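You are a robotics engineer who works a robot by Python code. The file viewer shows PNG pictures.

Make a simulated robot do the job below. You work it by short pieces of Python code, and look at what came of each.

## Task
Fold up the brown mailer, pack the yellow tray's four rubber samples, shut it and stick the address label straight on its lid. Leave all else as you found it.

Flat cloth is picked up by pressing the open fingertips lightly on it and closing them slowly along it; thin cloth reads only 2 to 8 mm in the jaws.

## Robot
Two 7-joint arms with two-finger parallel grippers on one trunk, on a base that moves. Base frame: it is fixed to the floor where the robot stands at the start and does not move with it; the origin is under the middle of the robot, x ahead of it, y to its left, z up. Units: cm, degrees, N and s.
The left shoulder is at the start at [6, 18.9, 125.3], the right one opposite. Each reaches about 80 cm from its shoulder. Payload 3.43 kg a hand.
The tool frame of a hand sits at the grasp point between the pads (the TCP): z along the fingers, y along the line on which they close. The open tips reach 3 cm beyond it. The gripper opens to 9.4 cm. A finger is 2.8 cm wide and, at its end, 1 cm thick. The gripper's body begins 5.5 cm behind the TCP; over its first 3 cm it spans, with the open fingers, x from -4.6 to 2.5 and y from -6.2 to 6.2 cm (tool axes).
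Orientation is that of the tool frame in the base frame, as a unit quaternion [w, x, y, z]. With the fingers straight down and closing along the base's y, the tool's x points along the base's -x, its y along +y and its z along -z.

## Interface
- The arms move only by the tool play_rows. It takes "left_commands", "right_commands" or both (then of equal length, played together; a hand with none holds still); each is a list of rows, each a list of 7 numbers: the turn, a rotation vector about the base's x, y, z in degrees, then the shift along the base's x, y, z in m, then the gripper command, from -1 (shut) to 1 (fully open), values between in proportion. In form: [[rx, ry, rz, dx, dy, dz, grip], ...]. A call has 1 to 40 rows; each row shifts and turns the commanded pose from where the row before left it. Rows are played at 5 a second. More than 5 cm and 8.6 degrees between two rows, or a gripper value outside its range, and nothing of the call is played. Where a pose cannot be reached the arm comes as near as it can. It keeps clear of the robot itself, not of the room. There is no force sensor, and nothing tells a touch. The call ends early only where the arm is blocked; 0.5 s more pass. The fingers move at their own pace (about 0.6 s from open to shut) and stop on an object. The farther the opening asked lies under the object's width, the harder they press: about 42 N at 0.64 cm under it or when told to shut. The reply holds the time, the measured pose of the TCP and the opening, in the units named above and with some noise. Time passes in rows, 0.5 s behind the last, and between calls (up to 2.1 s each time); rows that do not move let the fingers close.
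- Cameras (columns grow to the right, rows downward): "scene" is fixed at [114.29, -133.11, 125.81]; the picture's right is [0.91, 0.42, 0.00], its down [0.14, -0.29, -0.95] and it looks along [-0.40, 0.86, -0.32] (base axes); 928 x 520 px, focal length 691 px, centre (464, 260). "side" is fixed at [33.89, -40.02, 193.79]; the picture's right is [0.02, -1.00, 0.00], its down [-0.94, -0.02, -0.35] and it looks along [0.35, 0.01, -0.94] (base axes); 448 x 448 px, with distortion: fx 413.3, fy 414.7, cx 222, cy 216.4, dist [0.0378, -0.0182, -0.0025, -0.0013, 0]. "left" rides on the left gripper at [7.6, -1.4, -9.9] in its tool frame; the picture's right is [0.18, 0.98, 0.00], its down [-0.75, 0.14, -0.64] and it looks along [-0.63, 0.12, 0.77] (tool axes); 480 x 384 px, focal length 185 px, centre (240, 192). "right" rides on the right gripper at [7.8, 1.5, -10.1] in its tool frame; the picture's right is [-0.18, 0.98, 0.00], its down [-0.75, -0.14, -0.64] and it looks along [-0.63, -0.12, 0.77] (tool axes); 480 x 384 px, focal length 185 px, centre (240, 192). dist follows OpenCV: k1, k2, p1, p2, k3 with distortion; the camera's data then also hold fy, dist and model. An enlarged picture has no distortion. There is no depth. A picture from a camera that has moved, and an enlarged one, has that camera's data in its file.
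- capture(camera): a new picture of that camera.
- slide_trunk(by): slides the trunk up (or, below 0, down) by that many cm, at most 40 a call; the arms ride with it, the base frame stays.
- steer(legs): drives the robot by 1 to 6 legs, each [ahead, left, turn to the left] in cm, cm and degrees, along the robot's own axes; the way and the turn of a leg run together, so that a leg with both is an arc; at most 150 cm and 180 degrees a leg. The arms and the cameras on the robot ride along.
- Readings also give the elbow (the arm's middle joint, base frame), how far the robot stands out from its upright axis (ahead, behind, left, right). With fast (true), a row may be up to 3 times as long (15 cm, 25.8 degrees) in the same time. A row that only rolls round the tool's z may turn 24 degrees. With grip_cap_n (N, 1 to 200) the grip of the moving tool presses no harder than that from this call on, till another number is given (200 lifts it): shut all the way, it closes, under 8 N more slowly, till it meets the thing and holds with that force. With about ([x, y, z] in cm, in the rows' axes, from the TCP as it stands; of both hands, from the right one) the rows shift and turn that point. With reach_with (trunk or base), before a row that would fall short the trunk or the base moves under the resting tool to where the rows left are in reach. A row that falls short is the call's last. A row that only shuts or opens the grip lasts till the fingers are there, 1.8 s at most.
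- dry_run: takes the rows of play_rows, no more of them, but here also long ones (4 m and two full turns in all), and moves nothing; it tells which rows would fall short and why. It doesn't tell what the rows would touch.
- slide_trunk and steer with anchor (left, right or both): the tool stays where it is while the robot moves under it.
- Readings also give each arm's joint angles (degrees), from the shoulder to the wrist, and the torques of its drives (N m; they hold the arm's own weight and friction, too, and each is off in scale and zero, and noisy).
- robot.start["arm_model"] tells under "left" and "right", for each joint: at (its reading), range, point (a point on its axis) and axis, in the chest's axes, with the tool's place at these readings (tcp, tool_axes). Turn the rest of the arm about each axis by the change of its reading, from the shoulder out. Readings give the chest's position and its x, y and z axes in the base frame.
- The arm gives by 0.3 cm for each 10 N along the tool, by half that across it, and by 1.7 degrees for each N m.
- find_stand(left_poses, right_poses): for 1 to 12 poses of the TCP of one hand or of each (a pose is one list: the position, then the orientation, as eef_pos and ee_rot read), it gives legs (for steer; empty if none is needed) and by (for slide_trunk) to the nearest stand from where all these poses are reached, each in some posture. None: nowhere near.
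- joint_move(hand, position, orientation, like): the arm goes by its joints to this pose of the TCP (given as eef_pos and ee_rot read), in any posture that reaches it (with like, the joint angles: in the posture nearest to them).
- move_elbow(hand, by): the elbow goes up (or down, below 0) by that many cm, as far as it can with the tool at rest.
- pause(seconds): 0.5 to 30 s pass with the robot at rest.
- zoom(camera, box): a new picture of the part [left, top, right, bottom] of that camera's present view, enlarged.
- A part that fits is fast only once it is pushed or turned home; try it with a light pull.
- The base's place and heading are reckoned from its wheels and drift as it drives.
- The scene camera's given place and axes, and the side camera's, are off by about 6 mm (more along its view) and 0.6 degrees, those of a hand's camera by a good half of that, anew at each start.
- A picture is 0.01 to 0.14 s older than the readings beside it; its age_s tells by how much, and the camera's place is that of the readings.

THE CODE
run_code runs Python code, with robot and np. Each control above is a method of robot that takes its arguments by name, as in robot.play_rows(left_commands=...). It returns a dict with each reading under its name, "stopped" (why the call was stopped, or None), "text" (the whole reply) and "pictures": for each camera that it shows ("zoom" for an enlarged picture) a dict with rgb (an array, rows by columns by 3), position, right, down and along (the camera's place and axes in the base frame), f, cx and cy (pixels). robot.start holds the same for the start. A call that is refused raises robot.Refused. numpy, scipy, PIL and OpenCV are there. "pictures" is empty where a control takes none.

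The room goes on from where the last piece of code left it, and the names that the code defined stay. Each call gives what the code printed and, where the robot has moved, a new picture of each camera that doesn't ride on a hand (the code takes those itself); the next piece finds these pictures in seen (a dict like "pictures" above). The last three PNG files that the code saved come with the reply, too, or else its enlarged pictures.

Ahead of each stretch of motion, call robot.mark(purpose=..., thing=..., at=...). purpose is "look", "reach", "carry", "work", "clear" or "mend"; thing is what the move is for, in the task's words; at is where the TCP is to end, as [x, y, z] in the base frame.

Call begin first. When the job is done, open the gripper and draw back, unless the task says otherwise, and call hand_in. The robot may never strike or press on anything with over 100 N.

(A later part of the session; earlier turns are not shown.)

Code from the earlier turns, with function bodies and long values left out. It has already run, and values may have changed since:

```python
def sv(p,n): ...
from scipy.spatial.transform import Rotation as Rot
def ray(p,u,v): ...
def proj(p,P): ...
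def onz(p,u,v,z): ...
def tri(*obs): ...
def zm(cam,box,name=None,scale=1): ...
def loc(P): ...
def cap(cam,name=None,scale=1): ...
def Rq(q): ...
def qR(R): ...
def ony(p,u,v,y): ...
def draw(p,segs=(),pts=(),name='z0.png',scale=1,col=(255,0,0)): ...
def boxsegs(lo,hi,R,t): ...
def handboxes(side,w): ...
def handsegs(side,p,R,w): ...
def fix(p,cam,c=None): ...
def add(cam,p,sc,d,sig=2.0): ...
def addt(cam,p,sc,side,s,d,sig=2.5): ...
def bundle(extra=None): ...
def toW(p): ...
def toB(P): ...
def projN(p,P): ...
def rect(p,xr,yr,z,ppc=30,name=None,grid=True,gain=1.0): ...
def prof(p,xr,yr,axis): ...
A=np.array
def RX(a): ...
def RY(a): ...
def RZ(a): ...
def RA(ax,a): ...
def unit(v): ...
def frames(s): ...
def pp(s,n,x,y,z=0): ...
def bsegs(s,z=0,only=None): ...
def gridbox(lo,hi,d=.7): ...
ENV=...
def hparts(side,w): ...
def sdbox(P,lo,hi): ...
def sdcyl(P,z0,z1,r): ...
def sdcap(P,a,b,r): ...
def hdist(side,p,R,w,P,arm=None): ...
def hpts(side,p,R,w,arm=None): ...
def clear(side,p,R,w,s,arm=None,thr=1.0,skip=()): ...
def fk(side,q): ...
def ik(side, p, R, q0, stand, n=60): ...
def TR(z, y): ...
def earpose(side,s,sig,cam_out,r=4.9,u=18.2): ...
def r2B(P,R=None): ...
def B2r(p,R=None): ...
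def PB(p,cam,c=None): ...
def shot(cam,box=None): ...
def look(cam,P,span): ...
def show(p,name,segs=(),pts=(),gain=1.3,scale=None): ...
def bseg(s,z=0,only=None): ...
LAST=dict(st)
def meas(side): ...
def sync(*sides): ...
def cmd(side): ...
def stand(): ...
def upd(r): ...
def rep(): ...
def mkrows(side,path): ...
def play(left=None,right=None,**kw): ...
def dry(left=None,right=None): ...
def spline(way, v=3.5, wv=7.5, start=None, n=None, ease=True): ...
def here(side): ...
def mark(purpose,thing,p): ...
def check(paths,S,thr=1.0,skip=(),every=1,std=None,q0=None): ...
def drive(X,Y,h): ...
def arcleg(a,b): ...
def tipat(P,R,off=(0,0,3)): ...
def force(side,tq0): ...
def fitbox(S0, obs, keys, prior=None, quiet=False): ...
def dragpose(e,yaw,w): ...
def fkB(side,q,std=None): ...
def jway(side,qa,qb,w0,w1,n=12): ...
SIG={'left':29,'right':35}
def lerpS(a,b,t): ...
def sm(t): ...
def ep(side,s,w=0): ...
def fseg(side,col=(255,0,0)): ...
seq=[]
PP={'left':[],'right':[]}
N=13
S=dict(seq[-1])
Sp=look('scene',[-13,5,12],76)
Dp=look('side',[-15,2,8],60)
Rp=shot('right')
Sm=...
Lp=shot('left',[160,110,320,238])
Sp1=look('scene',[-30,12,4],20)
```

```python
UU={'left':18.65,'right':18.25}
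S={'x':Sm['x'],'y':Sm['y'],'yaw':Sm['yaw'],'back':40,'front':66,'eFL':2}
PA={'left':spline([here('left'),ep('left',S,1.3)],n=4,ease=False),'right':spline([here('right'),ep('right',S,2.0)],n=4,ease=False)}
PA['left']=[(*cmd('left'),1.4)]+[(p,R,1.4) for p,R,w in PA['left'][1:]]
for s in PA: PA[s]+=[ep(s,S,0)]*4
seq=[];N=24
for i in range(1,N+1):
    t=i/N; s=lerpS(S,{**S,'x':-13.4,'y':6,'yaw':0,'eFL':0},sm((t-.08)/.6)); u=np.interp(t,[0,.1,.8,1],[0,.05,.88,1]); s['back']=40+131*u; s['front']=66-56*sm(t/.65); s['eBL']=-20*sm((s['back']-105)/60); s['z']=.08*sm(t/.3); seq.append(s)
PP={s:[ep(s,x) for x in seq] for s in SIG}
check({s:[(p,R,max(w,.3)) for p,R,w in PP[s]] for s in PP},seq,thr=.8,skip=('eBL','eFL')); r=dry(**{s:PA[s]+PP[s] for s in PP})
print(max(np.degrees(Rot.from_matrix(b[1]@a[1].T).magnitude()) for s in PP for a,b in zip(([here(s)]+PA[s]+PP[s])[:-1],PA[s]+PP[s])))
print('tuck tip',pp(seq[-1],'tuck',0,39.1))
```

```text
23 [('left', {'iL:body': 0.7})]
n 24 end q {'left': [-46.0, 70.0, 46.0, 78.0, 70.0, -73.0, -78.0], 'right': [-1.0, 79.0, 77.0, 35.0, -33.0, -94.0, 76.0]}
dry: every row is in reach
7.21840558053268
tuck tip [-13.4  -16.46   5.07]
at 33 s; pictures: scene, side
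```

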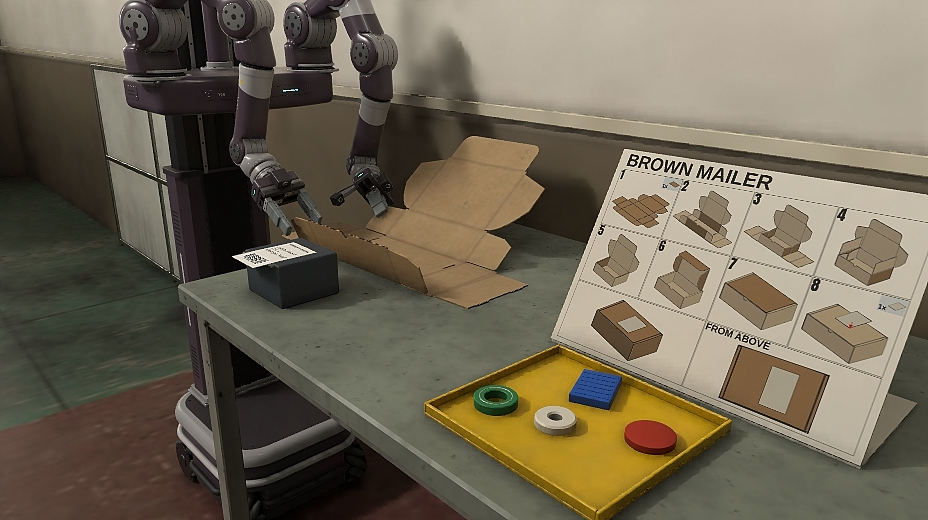

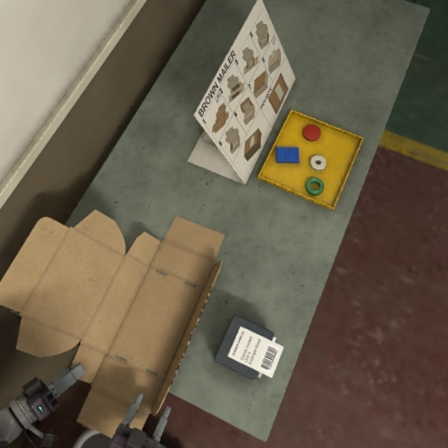

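```python
mark('work','brown mailer',PP['left'][-1][0]); play(**PA); print([LAST[s+'_gripper_width'] for s in SIG])
if all(.05<LAST[s+'_gripper_width']<.4 for s in SIG):
    play(**PP); S=dict(seq[-1])
rep()
Sp=look('scene',[-15,3,5],66); show(Sp,'z0.png',bseg(S))
Dp=look('side',[-15,2,4],60); show(Dp,'z1.png',bseg(S))
```

```text
[0.22, 0.24]
left tcp [-33.57   9.3    4.24] err [-0.26  0.53  0.33] rot err [-1.4 -1.4  0.5] w 1.8 q [-46.  65.  56.  70.  69. -73. -77.] tq [ -4.6  -13.07  -7.66  -4.54  -2.9    1.78  -1.36]
right tcp [-33.33  -8.61   1.41] err [-0.04 -0.53  0.13] rot err [-0.8  0.  -1.4] w 0.24 q [ -2.  80.  72.  42. -31. -96.  74.] tq [-4.41 -8.71 -0.33  0.39 -3.62 -1.39  0.13]
t 42.6 stand [-73.06  -1.42  -0.13  43.53]
at 43 s; pictures: scene, side, z0.png, z1.png
```

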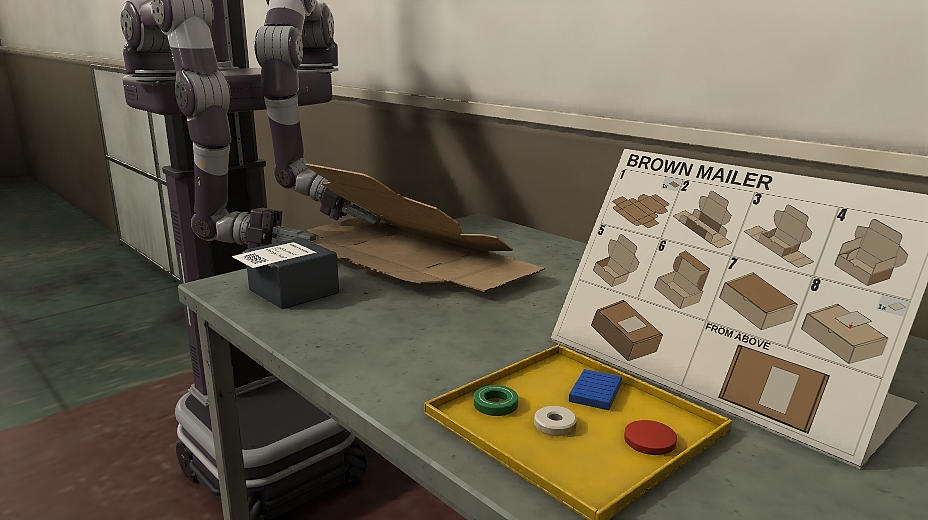

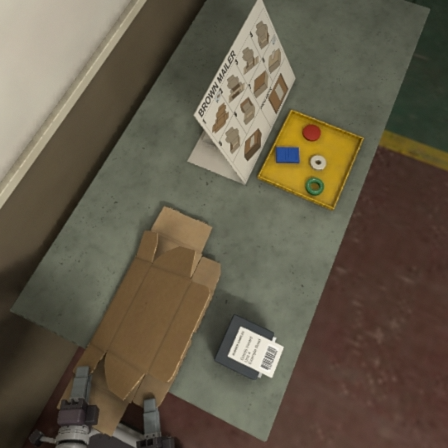

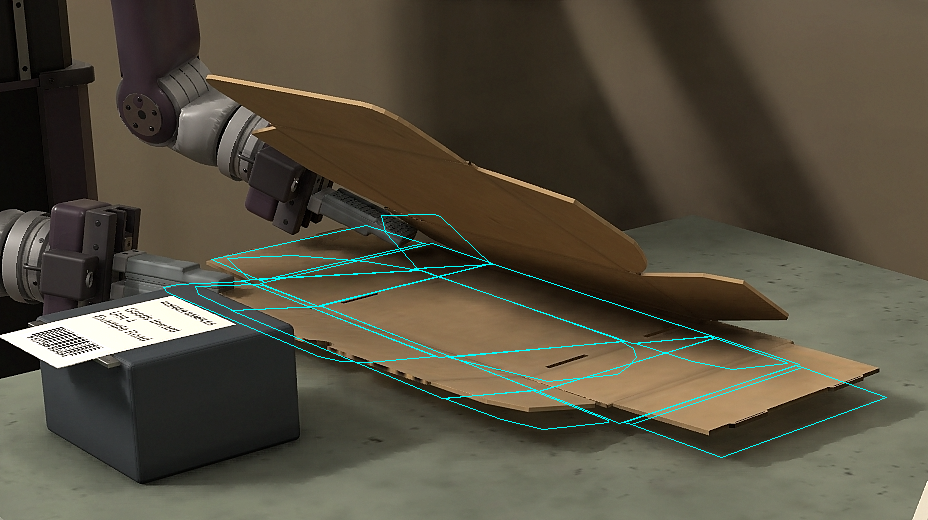

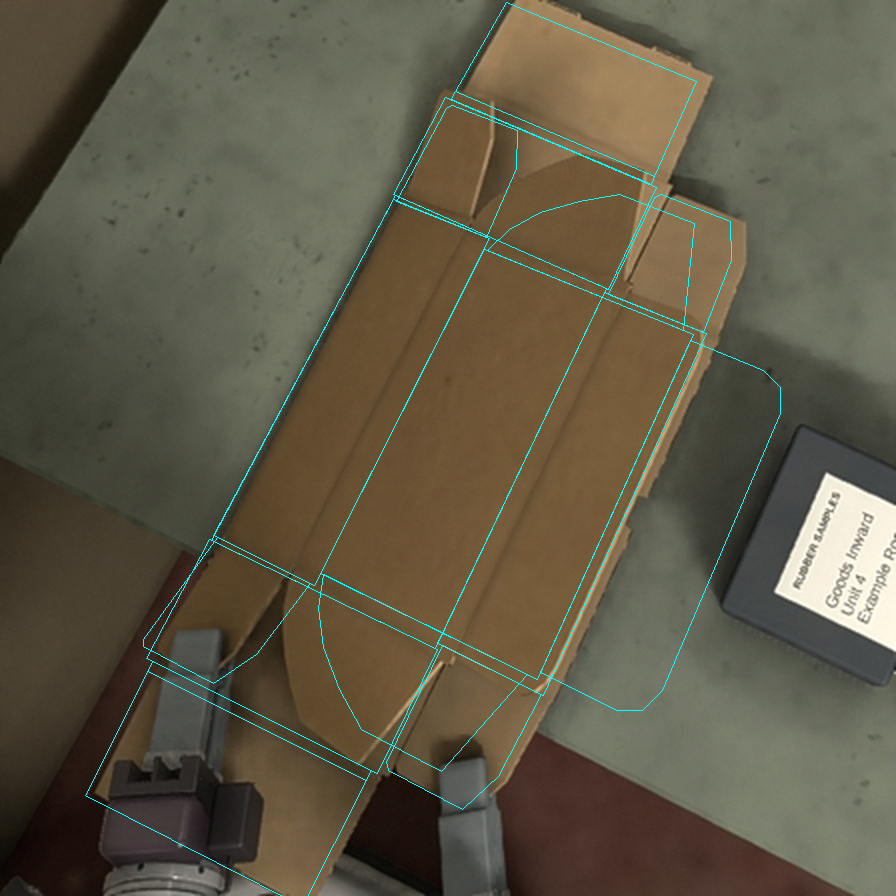

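```python
Sp1=look('scene',[-30,9,4],20); Dp1=look('side',[-29,8,4],18)
S_=dict(S,back=138,eBL=0,z=.5)
show(Sp1,'z0.png',fseg('left')); show(Dp1,'z1.png',fseg('left'))
Lp=shot('left'); show(Lp,'z2.png')
```

```text
at 43 s; pictures: z0.png, z1.png, z2.png
```

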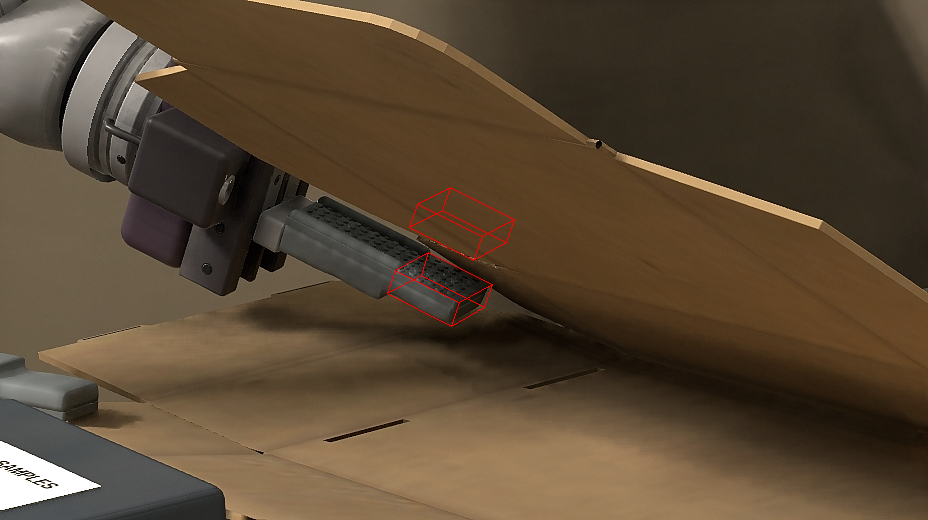

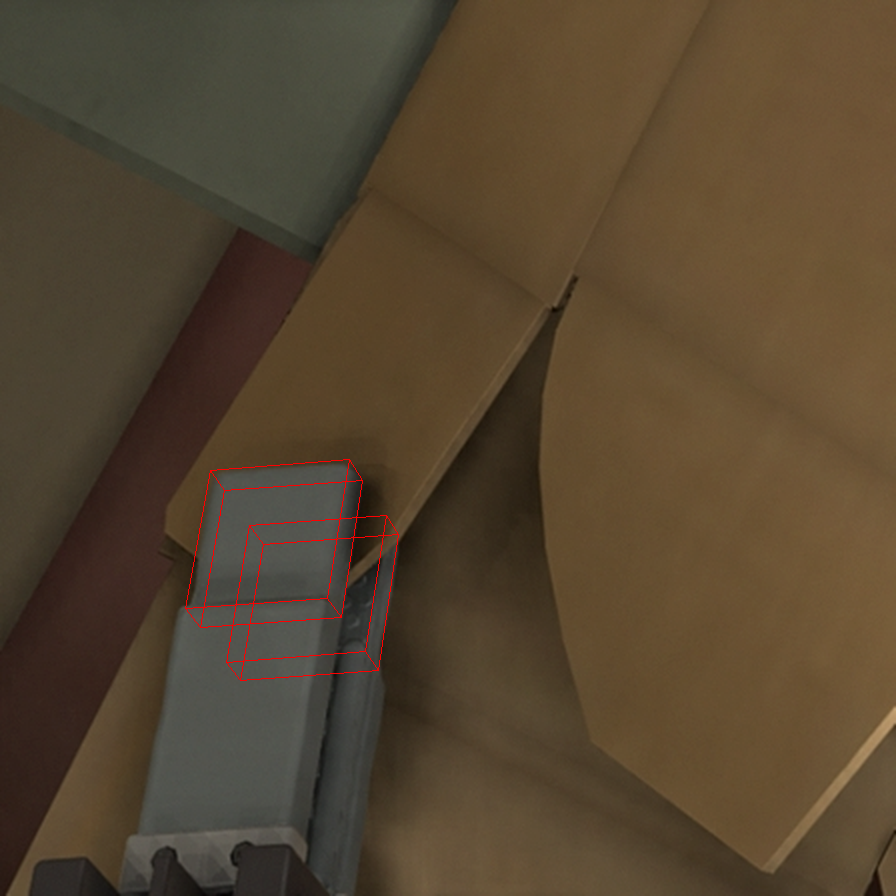

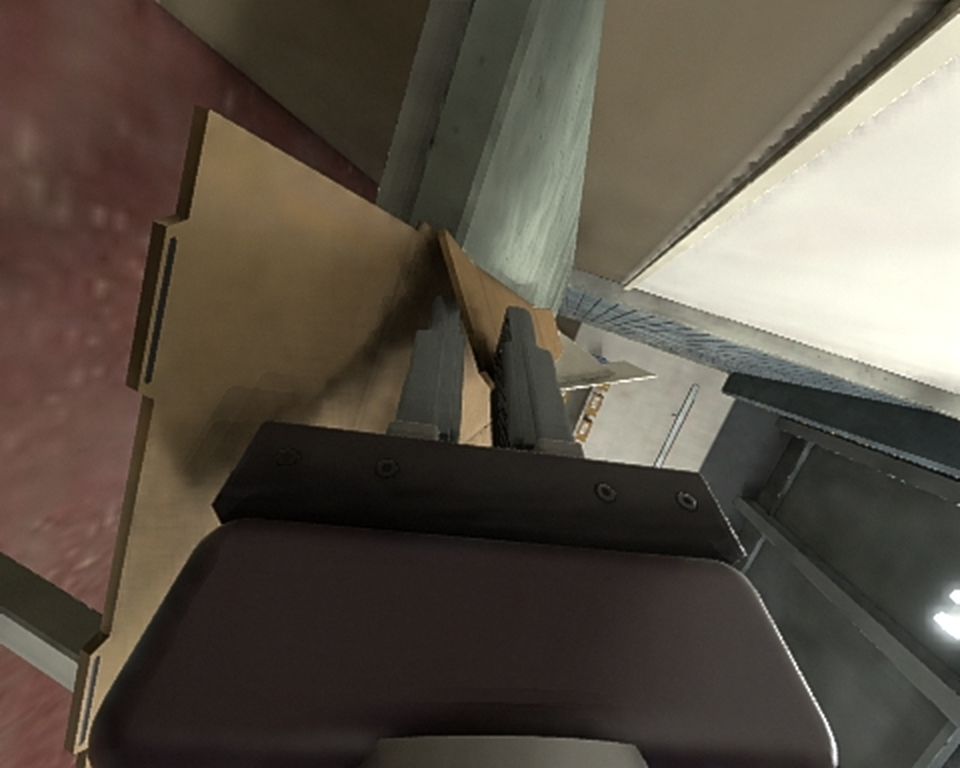

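```python
Sa=dict(S); seq=[]
for i in range(1,7):
    s=dict(Sa); t=[.12,.32,.54,.74,.91,1][i-1]; s['back']=171-35*t; s['eBL']=-20*(1-t); s['front']=10+8*t; seq.append(s)
PP={s:[ep(s,x) for x in seq] for s in SIG}
mark('work','brown mailer',PP['left'][-1][0]); play(**PP); S=dict(seq[-1]); rep()
upd(robot.pause(seconds=8)); rep()
Sp=look('scene',[-15,3,8],66); show(Sp,'z0.png',bseg(S))
Dp=look('side',[-15,4,4],60); show(Dp,'z1.png',bseg(S))
Dp1=look('side',[-29,8,4],18); show(Dp1,'z2.png',fseg('left')+bseg(S))
```

```text
Traceback (most recent call last):
  File "code43", line 6, in <module>
    mark('work','brown mailer',PP['left'][-1][0]); play(**PP); S=dict(seq[-1]); rep()
                                                   ~~~~^^^^^^
  File "code16", line 62, in play
    r=upd(robot.play_rows(**{s+'_commands':mkrows(s,p[i:i+m]) for s,p in paths.items()},**kw))
          ~~~~~~~~~~~~~~~^^^^^^^^^^^^^^^^^^^^^^^^^^^^^^^^^^^^^^^^^^^^^^^^^^^^^^^^^^^^^^^^^^^^
Refused: row 3 steps farther than a row can; nothing moved
at 43 s; pictures: scene, side
```

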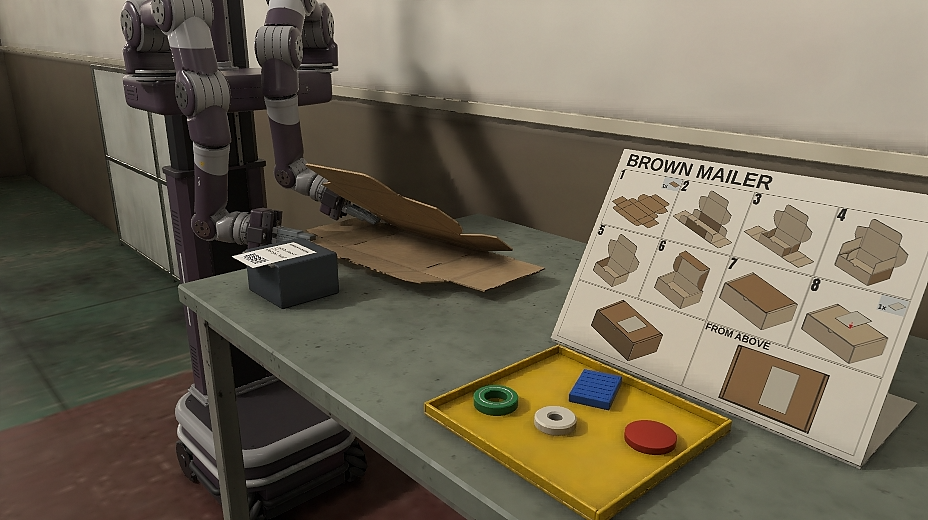

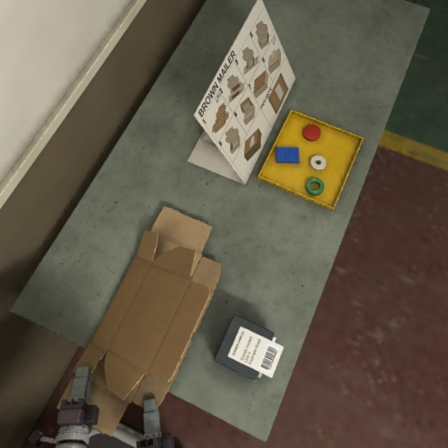

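```python
_play0=play
def refine(paths):
    n=max(map(len,paths.values())); paths={s:list(p)+[p[-1]]*(n-len(p)) for s,p in paths.items()}; prev={s:here(s) for s in paths}; out={s:[] for s in paths}
    for i in range(n):
        k=max(int(np.ceil(max(np.linalg.norm(paths[s][i][0]-prev[s][0])/4.9,np.degrees(Rot.from_matrix(paths[s][i][1]@prev[s][1].T).magnitude())/8.5,1e-6))) for s in paths)
        for s in paths:
            a,b=prev[s],paths[s][i]; rv=Rot.from_matrix(b[1]@a[1].T).as_rotvec()
            out[s]+=[(a[0]+(b[0]-a[0])*j/k,Rot.from_rotvec(rv*j/k).as_matrix()@a[1],a[2]+(b[2]-a[2])*j/k) for j in range(1,k+1)]; prev[s]=b
    return out
def play(left=None,right=None,**kw): return _play0(**refine({s:p for s,p in(('left',left),('right',right)) if p}),**kw)
seq=[]
for t in [.1,.28,.47,.66,.85,1]:
    s=dict(Sa); s['back']=171-35*t; s['eBL']=-20*(1-t); s['front']=10+8*t; seq.append(s)
PP={s:[ep(s,x) for x in seq] for s in SIG}
mark('work','brown mailer',PP['left'][-1][0]); play(**PP); S=dict(seq[-1]); rep()
upd(robot.pause(seconds=8)); rep()
Sp=look('scene',[-15,3,8],66); show(Sp,'z0.png',bseg(S))
Dp=look('side',[-15,4,4],60); show(Dp,'z1.png',bseg(S))
Dp1=look('side',[-29,8,4],18); show(Dp1,'z2.png',fseg('left')+bseg(S))
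```

```text
left tcp [-33.71   9.85   4.47] err [ 0.09 -0.05  0.16] rot err [-0.2  0.3  0.3] w 0.25 q [-44.  62.  65.  67.  62. -76. -37.] tq [-0.94 -9.76 -3.05  0.09  0.45 -1.26 -0.21]
right tcp [-33.43  -7.97   2.01] err [-0.14 -0.09 -0.09] rot err [-0.3  0.1 -0.2] w 0.24 q [ -4.  73.  75.  47. -29. -93.  68.] tq [ -0.28 -10.22  -2.41  -0.11  -0.22  -1.53   0.08]
t 44.4 stand [-72.9   -1.44  -0.13  43.53]
left tcp [-33.71   9.84   4.45] err [ 0.09 -0.07  0.14] rot err [-0.1  0.3  0.4] w 0.25 q [-44.  62.  65.  67.  62. -76. -37.] tq [ -0.91 -10.65  -3.36  -0.27   0.24  -1.27  -0.16]
right tcp [-33.45  -7.97   1.99] err [-0.16 -0.09 -0.11] rot err [-0.2  0.1 -0.1] w 0.24 q [ -4.  73.  75.  47. -29. -93.  68.] tq [  0.02 -10.15  -2.53  -0.49  -0.24  -1.53   0.1 ]
t 52.4 stand [-72.92  -1.43  -0.13  43.53]
at 52 s; pictures: scene, side, z0.png, z1.png, z2.png
```

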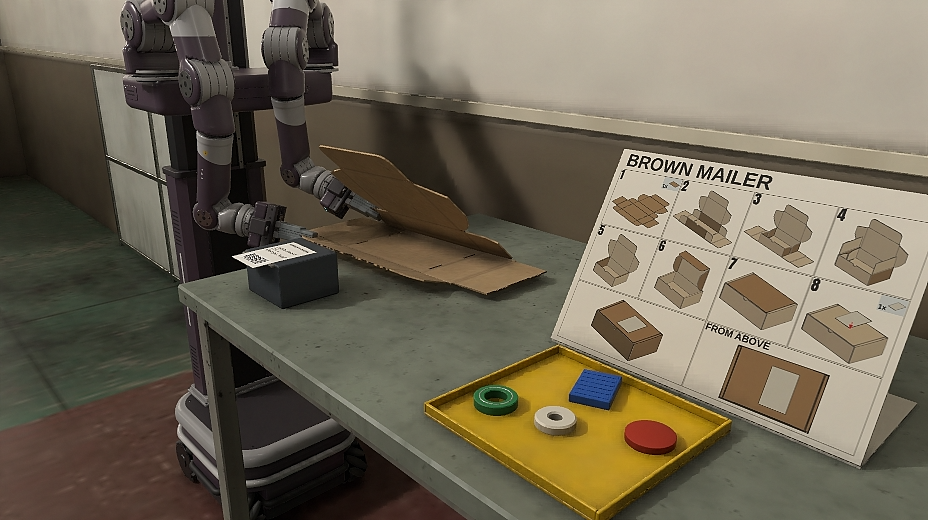

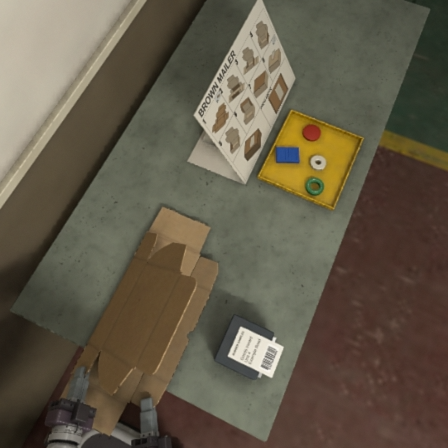

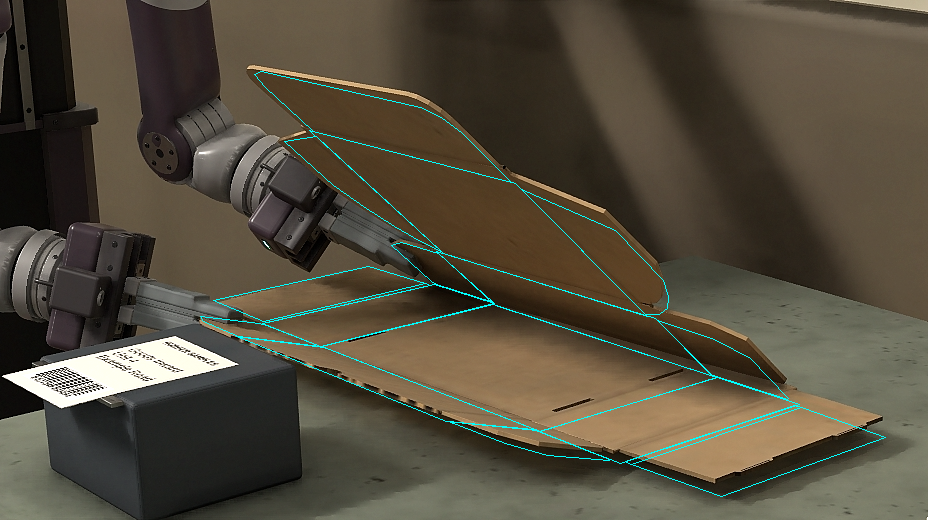

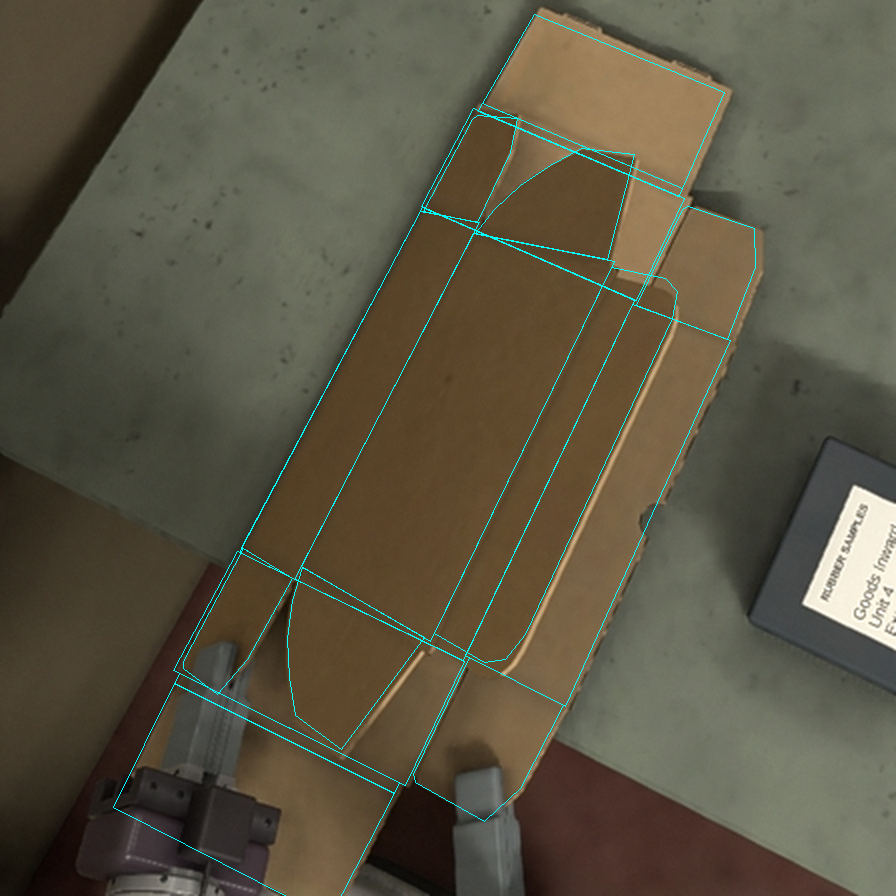

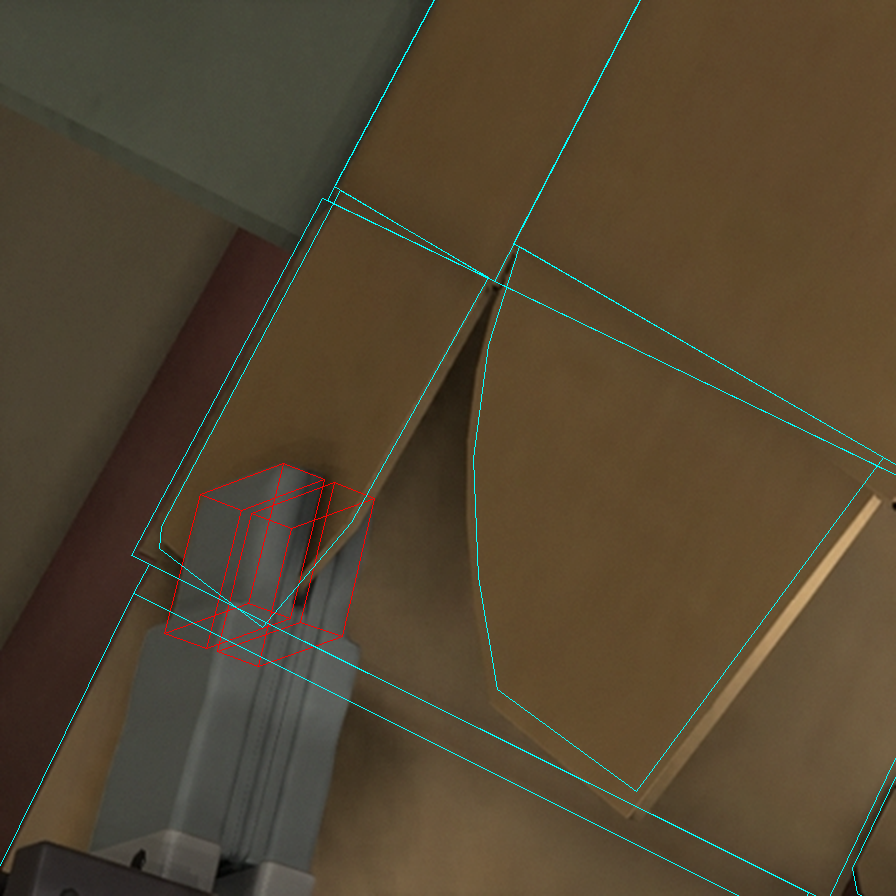

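```python
Sa=dict(S); Sb={'x':-15,'y':-5.7,'yaw':-1.0,'z':0.03,'back':62,'front':66,'eBL':0,'eFL':0}; seq=[]; N=15
for i in range(1,N+1):
    t=i/N; s=lerpS(Sa,Sb,sm(t)); s['back']=136-74*np.interp(t,[0,.1,.8,1],[0,.06,.9,1]); s['front']=18+48*sm((t-.05)/.75); seq.append(s)
PP={s:[ep(s,x) for x in seq] for s in SIG}; PP['left']+=[ep('left',seq[-1],w) for w in (0,1.5,3,3.6)]
check({s:[(p,R,max(w,.3)) for p,R,w in PP[s]] for s in PP},seq,thr=.8,skip=('eBL','eFL')); r=dry(**PP)
print(min(ENV['disp'][:,1].max()*-1+pp(s,'front',0,-15.85)[1] for s in seq))
if 'short' not in r['text']:
    mark('work','brown mailer',PP['left'][-1][0]); play(**PP); S=dict(seq[-1]); rep()
    Sp=look('scene',[-15,0,10],76); show(Sp,'z0.png',bseg(S))
    Dp=look('side',[-15,0,6],62); show(Dp,'z1.png',bseg(S))
    Lp=shot('left'); show(Lp,'z2.png',bseg(S))
```

```text
n 19 end q {'left': [-27.0, 55.0, 73.0, 76.0, 10.0, -88.0, 36.0], 'right': [1.0, 52.0, 69.0, 86.0, -14.0, -84.0, 21.0]}
dry: every row is in reach
0.6317095920908464
left tcp [-35.15   5.54   5.49] err [ 0.05 -0.    0.13] rot err [-0.2  0.1  0.3] w 3.62 q [-26.  48.  84.  68.  10. -84.  35.] tq [ -0.42 -10.43  -2.84  -0.69   0.31  -1.5   -0.12]
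right tcp [-35.13 -16.08   5.66] err [-0.06 -0.14 -0.04] rot err [0.1 0.3 0.3] w 0.24 q [  1.  43.  83.  75. -14. -79.  23.] tq [-0.03 -8.99 -3.59  0.1  -0.01 -1.28 -0.03]
t 57.0 stand [-72.93  -1.42  -0.13  43.58]
at 57 s; pictures: scene, side, z0.png, z1.png, z2.png
```

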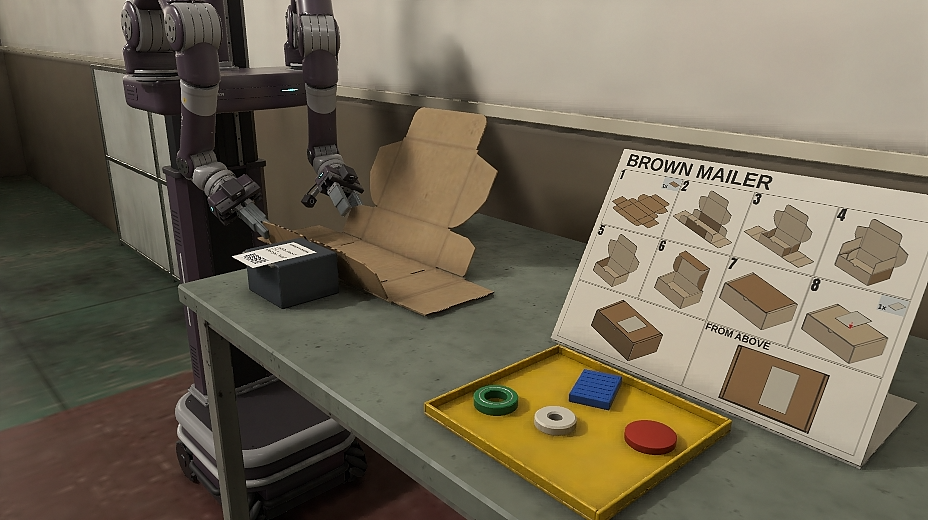

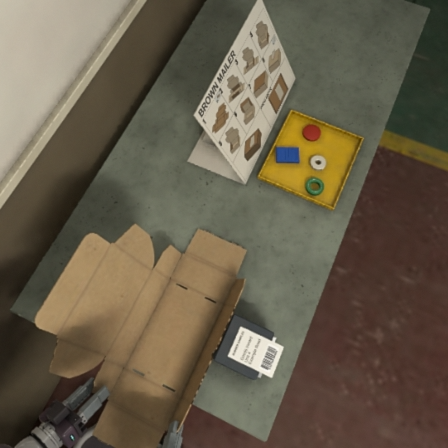

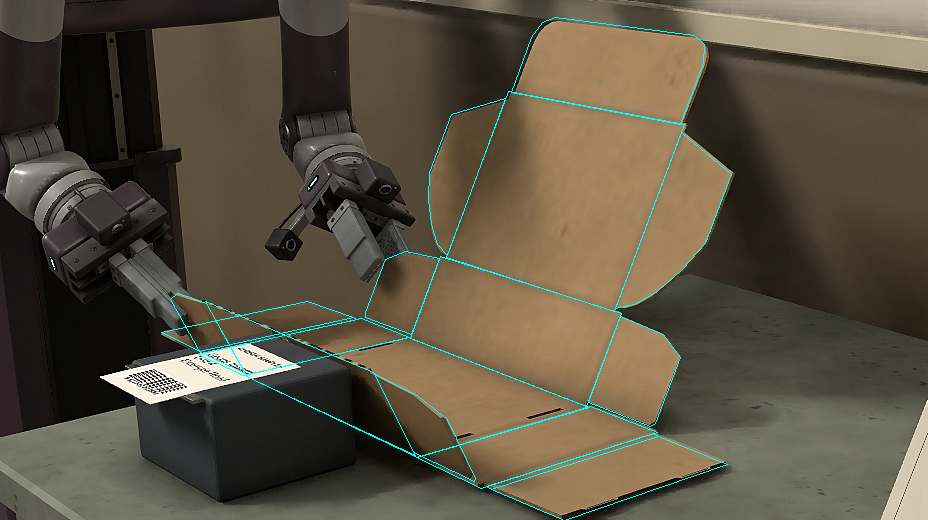

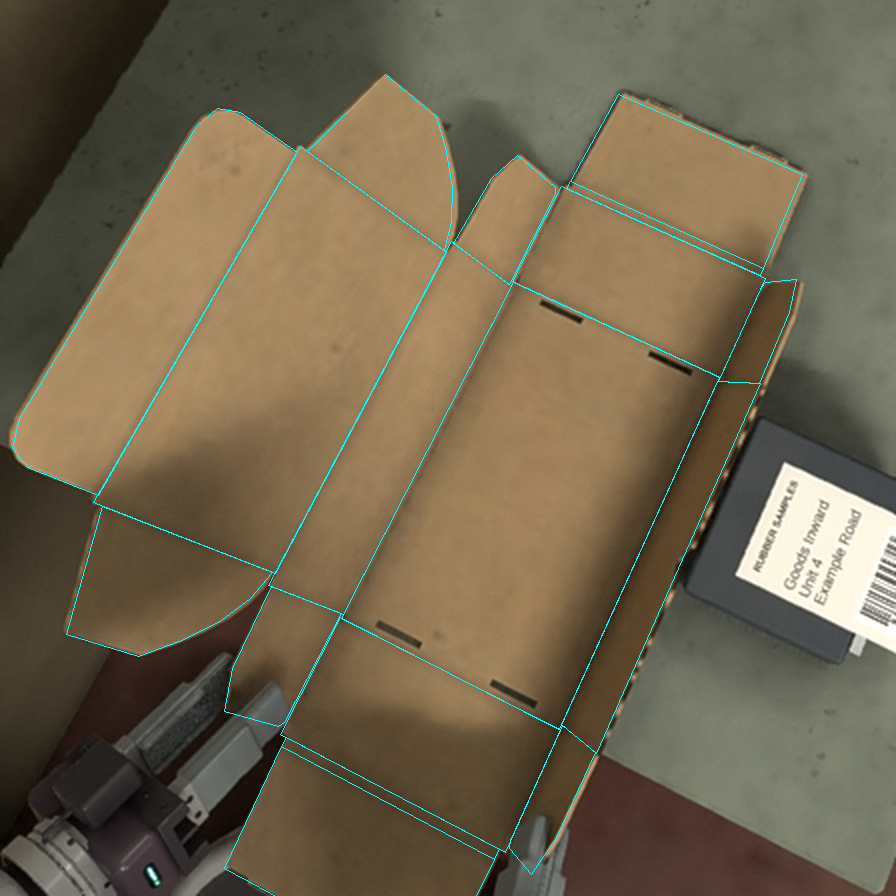

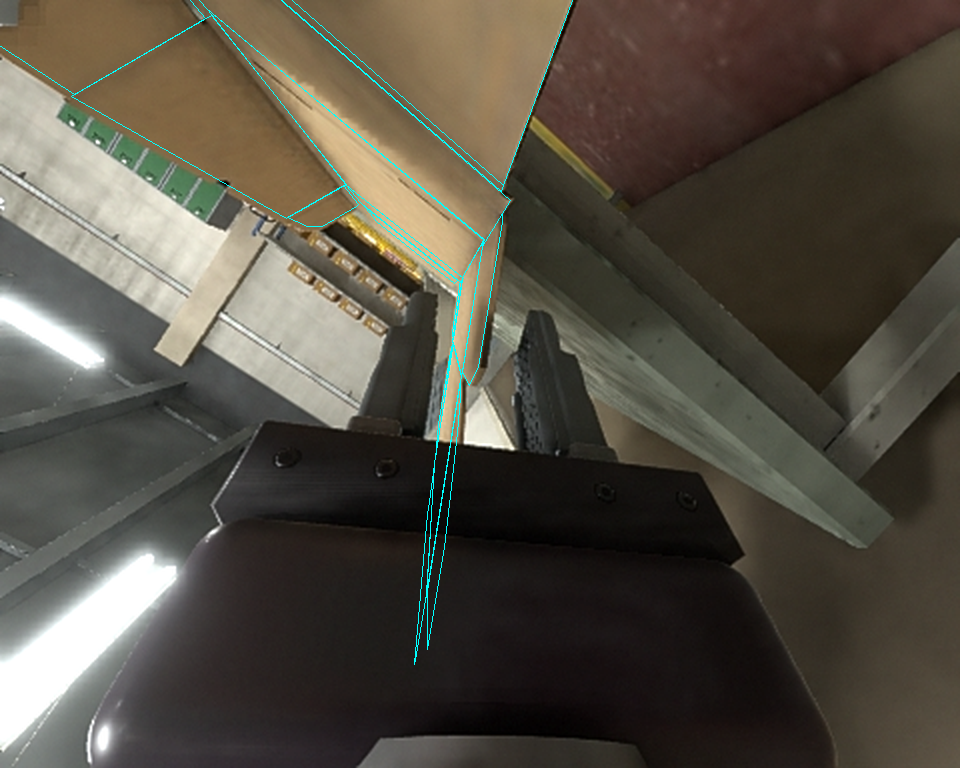

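```python
def wallpt(s,wall,k,u,n,r):
    # u: outward from the ear hinge along the wall, n: inward normal, r: up the wall; k=-1 left, +1 right
    return pp(s,wall,k*(12.22+u),(8.13+r)*(1 if wall=='back' else -1),n)
p0,R0=ep('left',S)[:2]; Rw=frames(S)['back'][0]; nvec=Rw[:,2]; rvec=Rw[:,1]
so=-1 if R0[:,1]@nvec>0 else 1; sx=1 if R0[:,0]@rvec>0 else -1; print(so,sx)
W_=3.6; path=[];seq=[]
for ph in (3,14,27,41,56,72,88,104,119,132,143,150):
    s=dict(S); s['eBL']=ph; s['back']=62+10*np.cos(np.radians(ph))*min(1,ph/25)
    rho=np.interp(ph,[0,40,150],[5.0,6.1,6.0]); r=np.interp(ph,[0,60],[5.6,3.8]); a=np.radians(ph)
    R=RA(rvec,-14*sm((ph-30)/100))@R0
    if (R[:,2]@nvec)>1e-3: R=RA(rvec,14*sm((ph-30)/100))@R0
    P=wallpt(s,'back',-1,rho*np.cos(a)+.15*np.sin(a),rho*np.sin(a)-.15*np.cos(a),r)
    off=[sx*1.4,so*(W_/2+(0 if ph<95 else 1 if ph>110 else .5)),3]
    path.append((P-R@off,R,W_)); seq.append(s)
print(A([p[0] for p in path]).round(1).tolist())
check({'left':path},seq,thr=.9); r=dry(left=path)
```

```text
1 -1
[[-35.4, 3.7, 6.2], [-35.6, 2.2, 6.5], [-35.6, 0.5, 6.6], [-35.1, -0.8, 6.7], [-33.9, -1.9, 6.8], [-32.3, -2.6, 7.2], [-30.5, -2.8, 7.6], [-28.6, -3.0, 8.0], [-26.9, -2.8, 8.1], [-25.8, -2.0, 7.8], [-25.0, -1.2, 7.3], [-24.5, -0.6, 7.0]]
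0 [('left', {'eBL:f+': 0.0})]
4 [('left', {'eBL:f+': 0.1})]
7 [('left', {'eBL:f+': -0.0}), ('hands', 'cam', 2.2)]
8 [('left', {'eBL:f+': 0.1}), ('hands', 'cam', 1.5)]
9 [('left', {'eBL:f+': 0.1}), ('hands', 'cam', 2.2)]
10 [('left', {'eBL:f+': 0.1})]
n 12 end q {'left': [-34.0, 55.0, 52.0, 74.0, 30.0, -59.0, 33.0]}
dry: every row is in reach
at 57 s; pictures: scene, side
```

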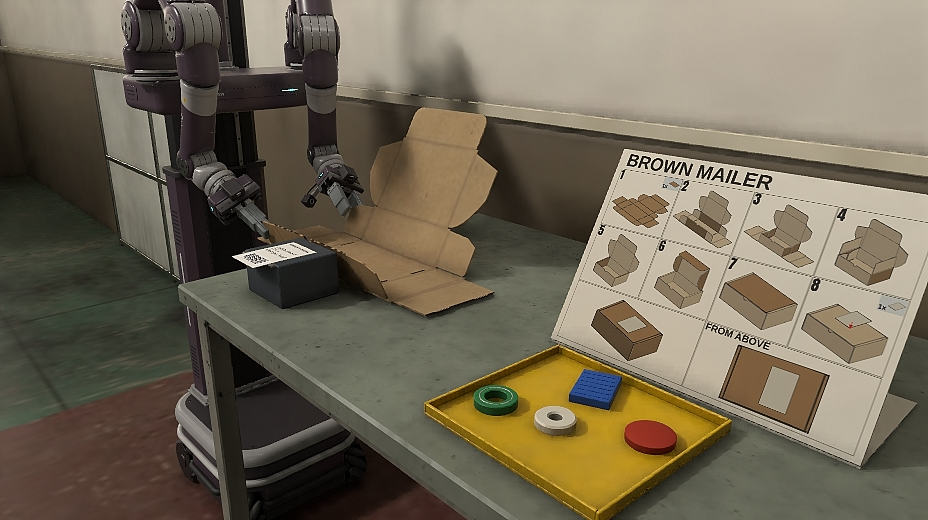

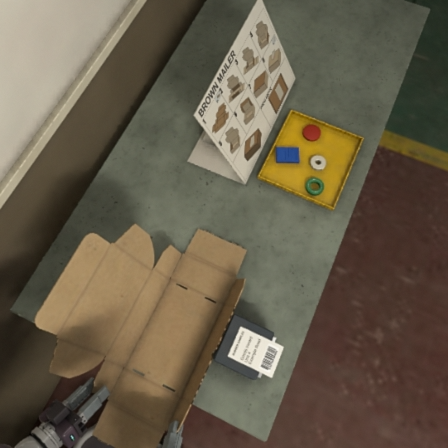

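```python
path=[];seq=[]
for ph in (3,14,27,41,56,72,88,104,119,132,143,149):
    s=dict(S); s['eBL']=ph; s['back']=62+10*np.cos(np.radians(ph))*min(1,ph/25)
    rho=np.interp(ph,[0,40,150],[5.0,6.1,6.0]); r=np.interp(ph,[0,60],[5.6,3.8]); a=np.radians(ph)
    R=RA(rvec,-11*sm((ph-50)/90))@R0
    if (R[:,2]@nvec)>1e-3: R=RA(rvec,11*sm((ph-50)/90))@R0
    P=wallpt(s,'back',-1,rho*np.cos(a)+.15*np.sin(a),rho*np.sin(a)-.15*np.cos(a),r)
    off=[sx*1.4,so*(W_/2+(0 if ph<95 else 1 if ph>110 else .5)),3]
    path.append((P-R@off,R,W_)); seq.append(s)
check({'left':path},seq,thr=.6,skip=('eBL',))
mark('work','brown mailer',path[-1][0]); play(left=path); rep(); S=dict(seq[-1])
Sp=look('scene',[-20,0,8],56); show(Sp,'z0.png',bseg(S))
Dp=look('side',[-18,-3,6],46); show(Dp,'z1.png',bseg(S))
Lp=shot('left'); show(Lp,'z2.png',bseg(S))
```

```text
n 12 end q {'left': [-33.0, 55.0, 53.0, 74.0, 27.0, -61.0, 33.0]}
left tcp [-24.81  -0.53   6.99] err [-0.04  0.07  0.05] rot err [ 0.2 -0.   0.1] w 3.61 q [-33.  48.  67.  63.  28. -58.  31.] tq [ -0.42 -12.98  -5.47  -2.54   0.24  -1.32  -0.07]
right tcp [-35.09 -16.08   5.65] err [-0.02 -0.14 -0.05] rot err [-0.1 -0.   0.4] w 0.24 q [  1.  43.  83.  75. -14. -79.  22.] tq [ 0.13 -8.26 -2.7   0.77  0.1  -0.96  0.04]
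t 59.8 stand [-72.89  -1.43  -0.13  43.58]
at 60 s; pictures: scene, side, z0.png, z1.png, z2.png
```

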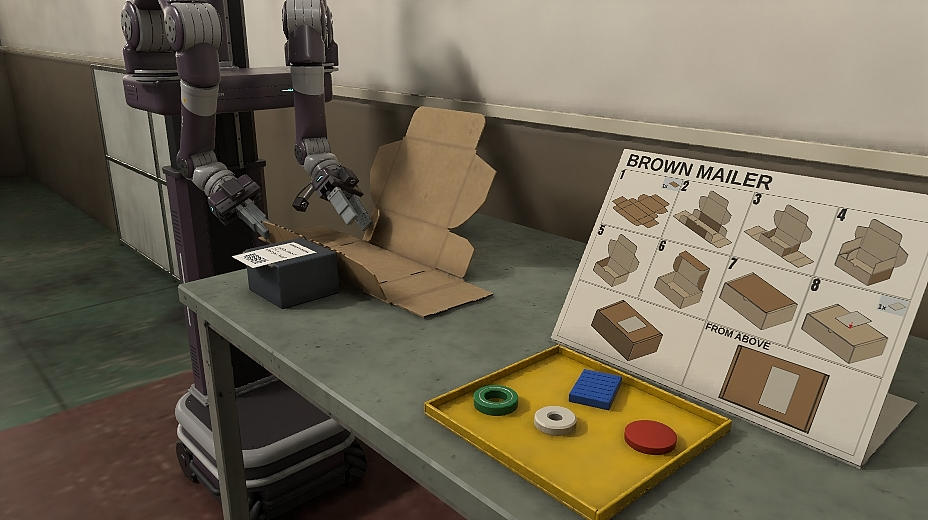

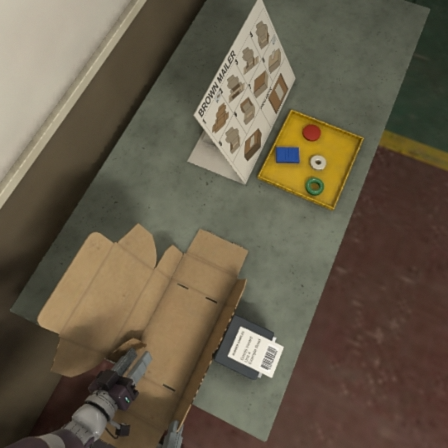

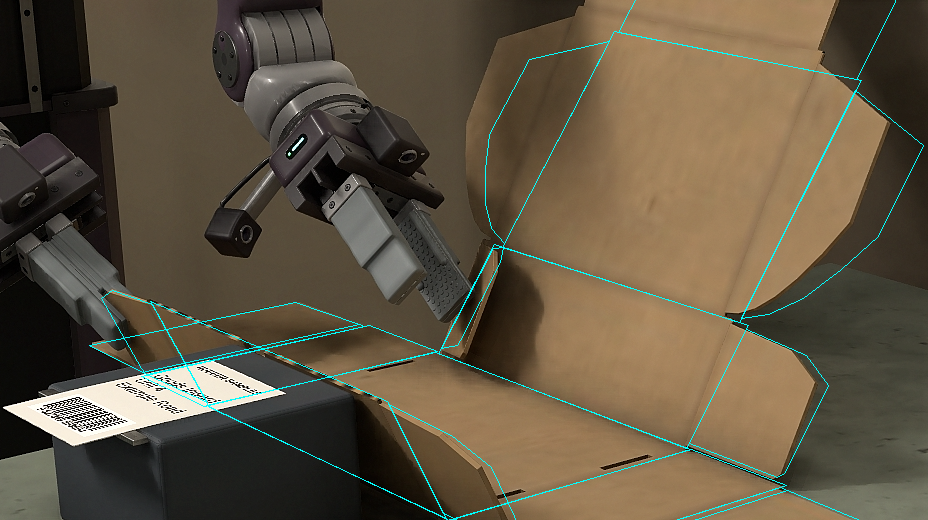

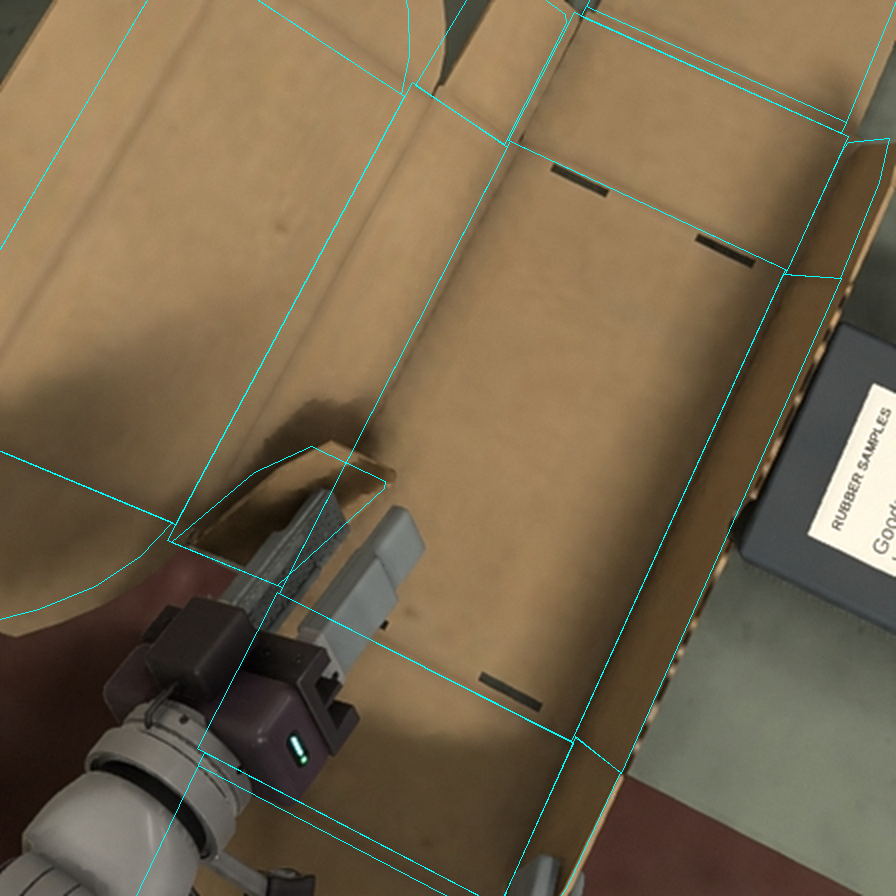

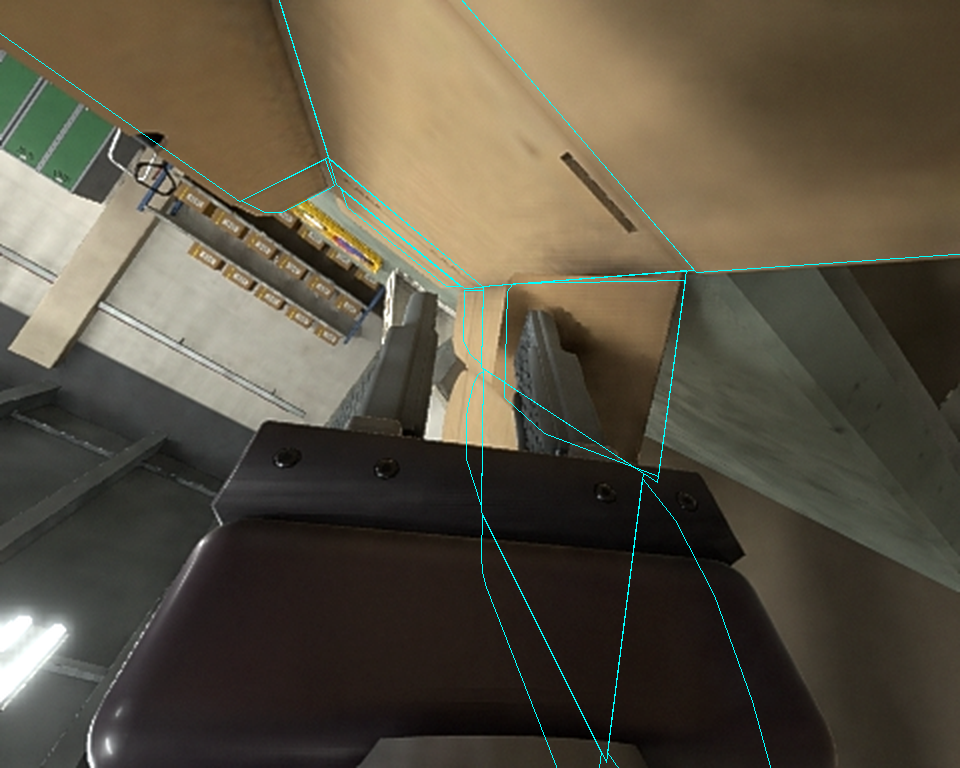

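```python
Sm=fitbox(S,[(Dp,2,{('base',11.9,4.32):(580,180),('base',11.9,-4.32):(725,250),('base',-11.9,-4.32):(510,692),('eBL',-19.95,14.12,0):(330,442),('eBL',-19.95,8.8,0):(396,472),('back',12.22,15.95):(439,88),('dL',-18.3,23):(15,635)}),
 (Sp,1,{('dR',18.3,28.7):(887,123),('dL',-18.3,28.7):(499,38),('lid',11.42,31.79):(824,50),('eBR',19.95,14.12):(812,369)})],['x','y','yaw','back','lid','eBL'])
print(clear('left',*meas('left'),3.6,Sm,thr=2))
```

```text
{'x': -14.81, 'y': -5.93, 'yaw': -1.9, 'back': 62.06, 'lid': 0.48, 'eBL': 153.69} res [-0.11  0.03 -0.07  0.05 -0.02  0.    0.13 -0.03 -0.06  0.01  0.08 -0.13 -0.02  0.05  0.02  0.06 -0.03  0.05 -0.13  0.23  0.11  0.77]
{'eBL:f+': 0.0, 'dL:body': 1.5}
at 60 s; pictures: none, as the robot has not moved
```

```python
S.update({k:Sm[k] for k in('back','eBL')}); Sbox=dict(S,x=Sm['x'],y=Sm['y'],yaw=Sm['yaw'])
Rw=frames(Sbox)['back'][0]; nvec=Rw[:,2]; rvec=Rw[:,1]
pc,Rc=cmd('left'); off=A([sx*1.4,so*(W_/2+1),3]); e0=pc+Rc@off
path=[];seq=[]
for t in (.4,.8,1,1,1,1,1):
    R=RA(rvec,-7*t)@Rc
    if R[:,2]@nvec>Rc[:,2]@nvec: R=RA(rvec,7*t)@Rc
    path.append((e0-1.2*t*nvec+A([.3*t,0,0])-R@off,R,W_)); seq.append(dict(Sbox,eBL=154+11*t))
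check({'left':path},seq,thr=.9,skip=('eBL',))
pw,Rw_,_=ep('left',dict(Sbox,back=48,eBL=0)); pw=pw-5*Rw_[:,2]+[0,0,3]
back=spline([path[-1],(path[-1][0]+[-4,0,0]+2.6*nvec+1.5*rvec,path[-1][1],W_),(path[-1][0]+[-10,0,0]+2.2*nvec+3*rvec,Rc,W_),(pw,Rw_,W_)],v=2.6)
check({'left':back},dict(Sbox,eBL=90),thr=.9)
seqF=[dict(S,front=66+70*sm(i/13)) for i in range(1,14)]; PF=[ep('right',s) for s in seqF]
check({'left':[back[-1]],'right':[(p,R,.3) for p,R,w in PF]},[dict(s,eBL=90) for s in seqF],thr=.9,skip=('eFL',))
PP={'left':path+back,'right':[here('right')]*(len(path)+len(back)-4)+PF}; r=dry(**PP)
```

```text
n 7 end q {'left': [-34.0, 52.0, 59.0, 66.0, 35.0, -53.0, 30.0]}
0 [('left', {'eBL:g+': -0.7})]
1 [('left', {'eBL:f+': -0.5}), ('hands', 'cam', 2.1)]
2 [('left', {'eBL:f+': -0.2}), ('hands', 'cam', 2.0)]
n 10 end q {'left': [-10.0, 47.0, 82.0, 82.0, -11.0, -100.0, 39.0]}
10 [('hands', 'cam', 2.2)]
11 [('hands', 'cam', 1.2)]
12 [('hands', 'cam', 0.9)]
n 13 end q {'left': [-10.0, 47.0, 82.0, 82.0, -11.0, -100.0, 39.0], 'right': [-52.0, 69.0, 46.0, 79.0, 75.0, -69.0, -38.0]}
dry: every row is in reach
at 60 s; pictures: scene, side
```

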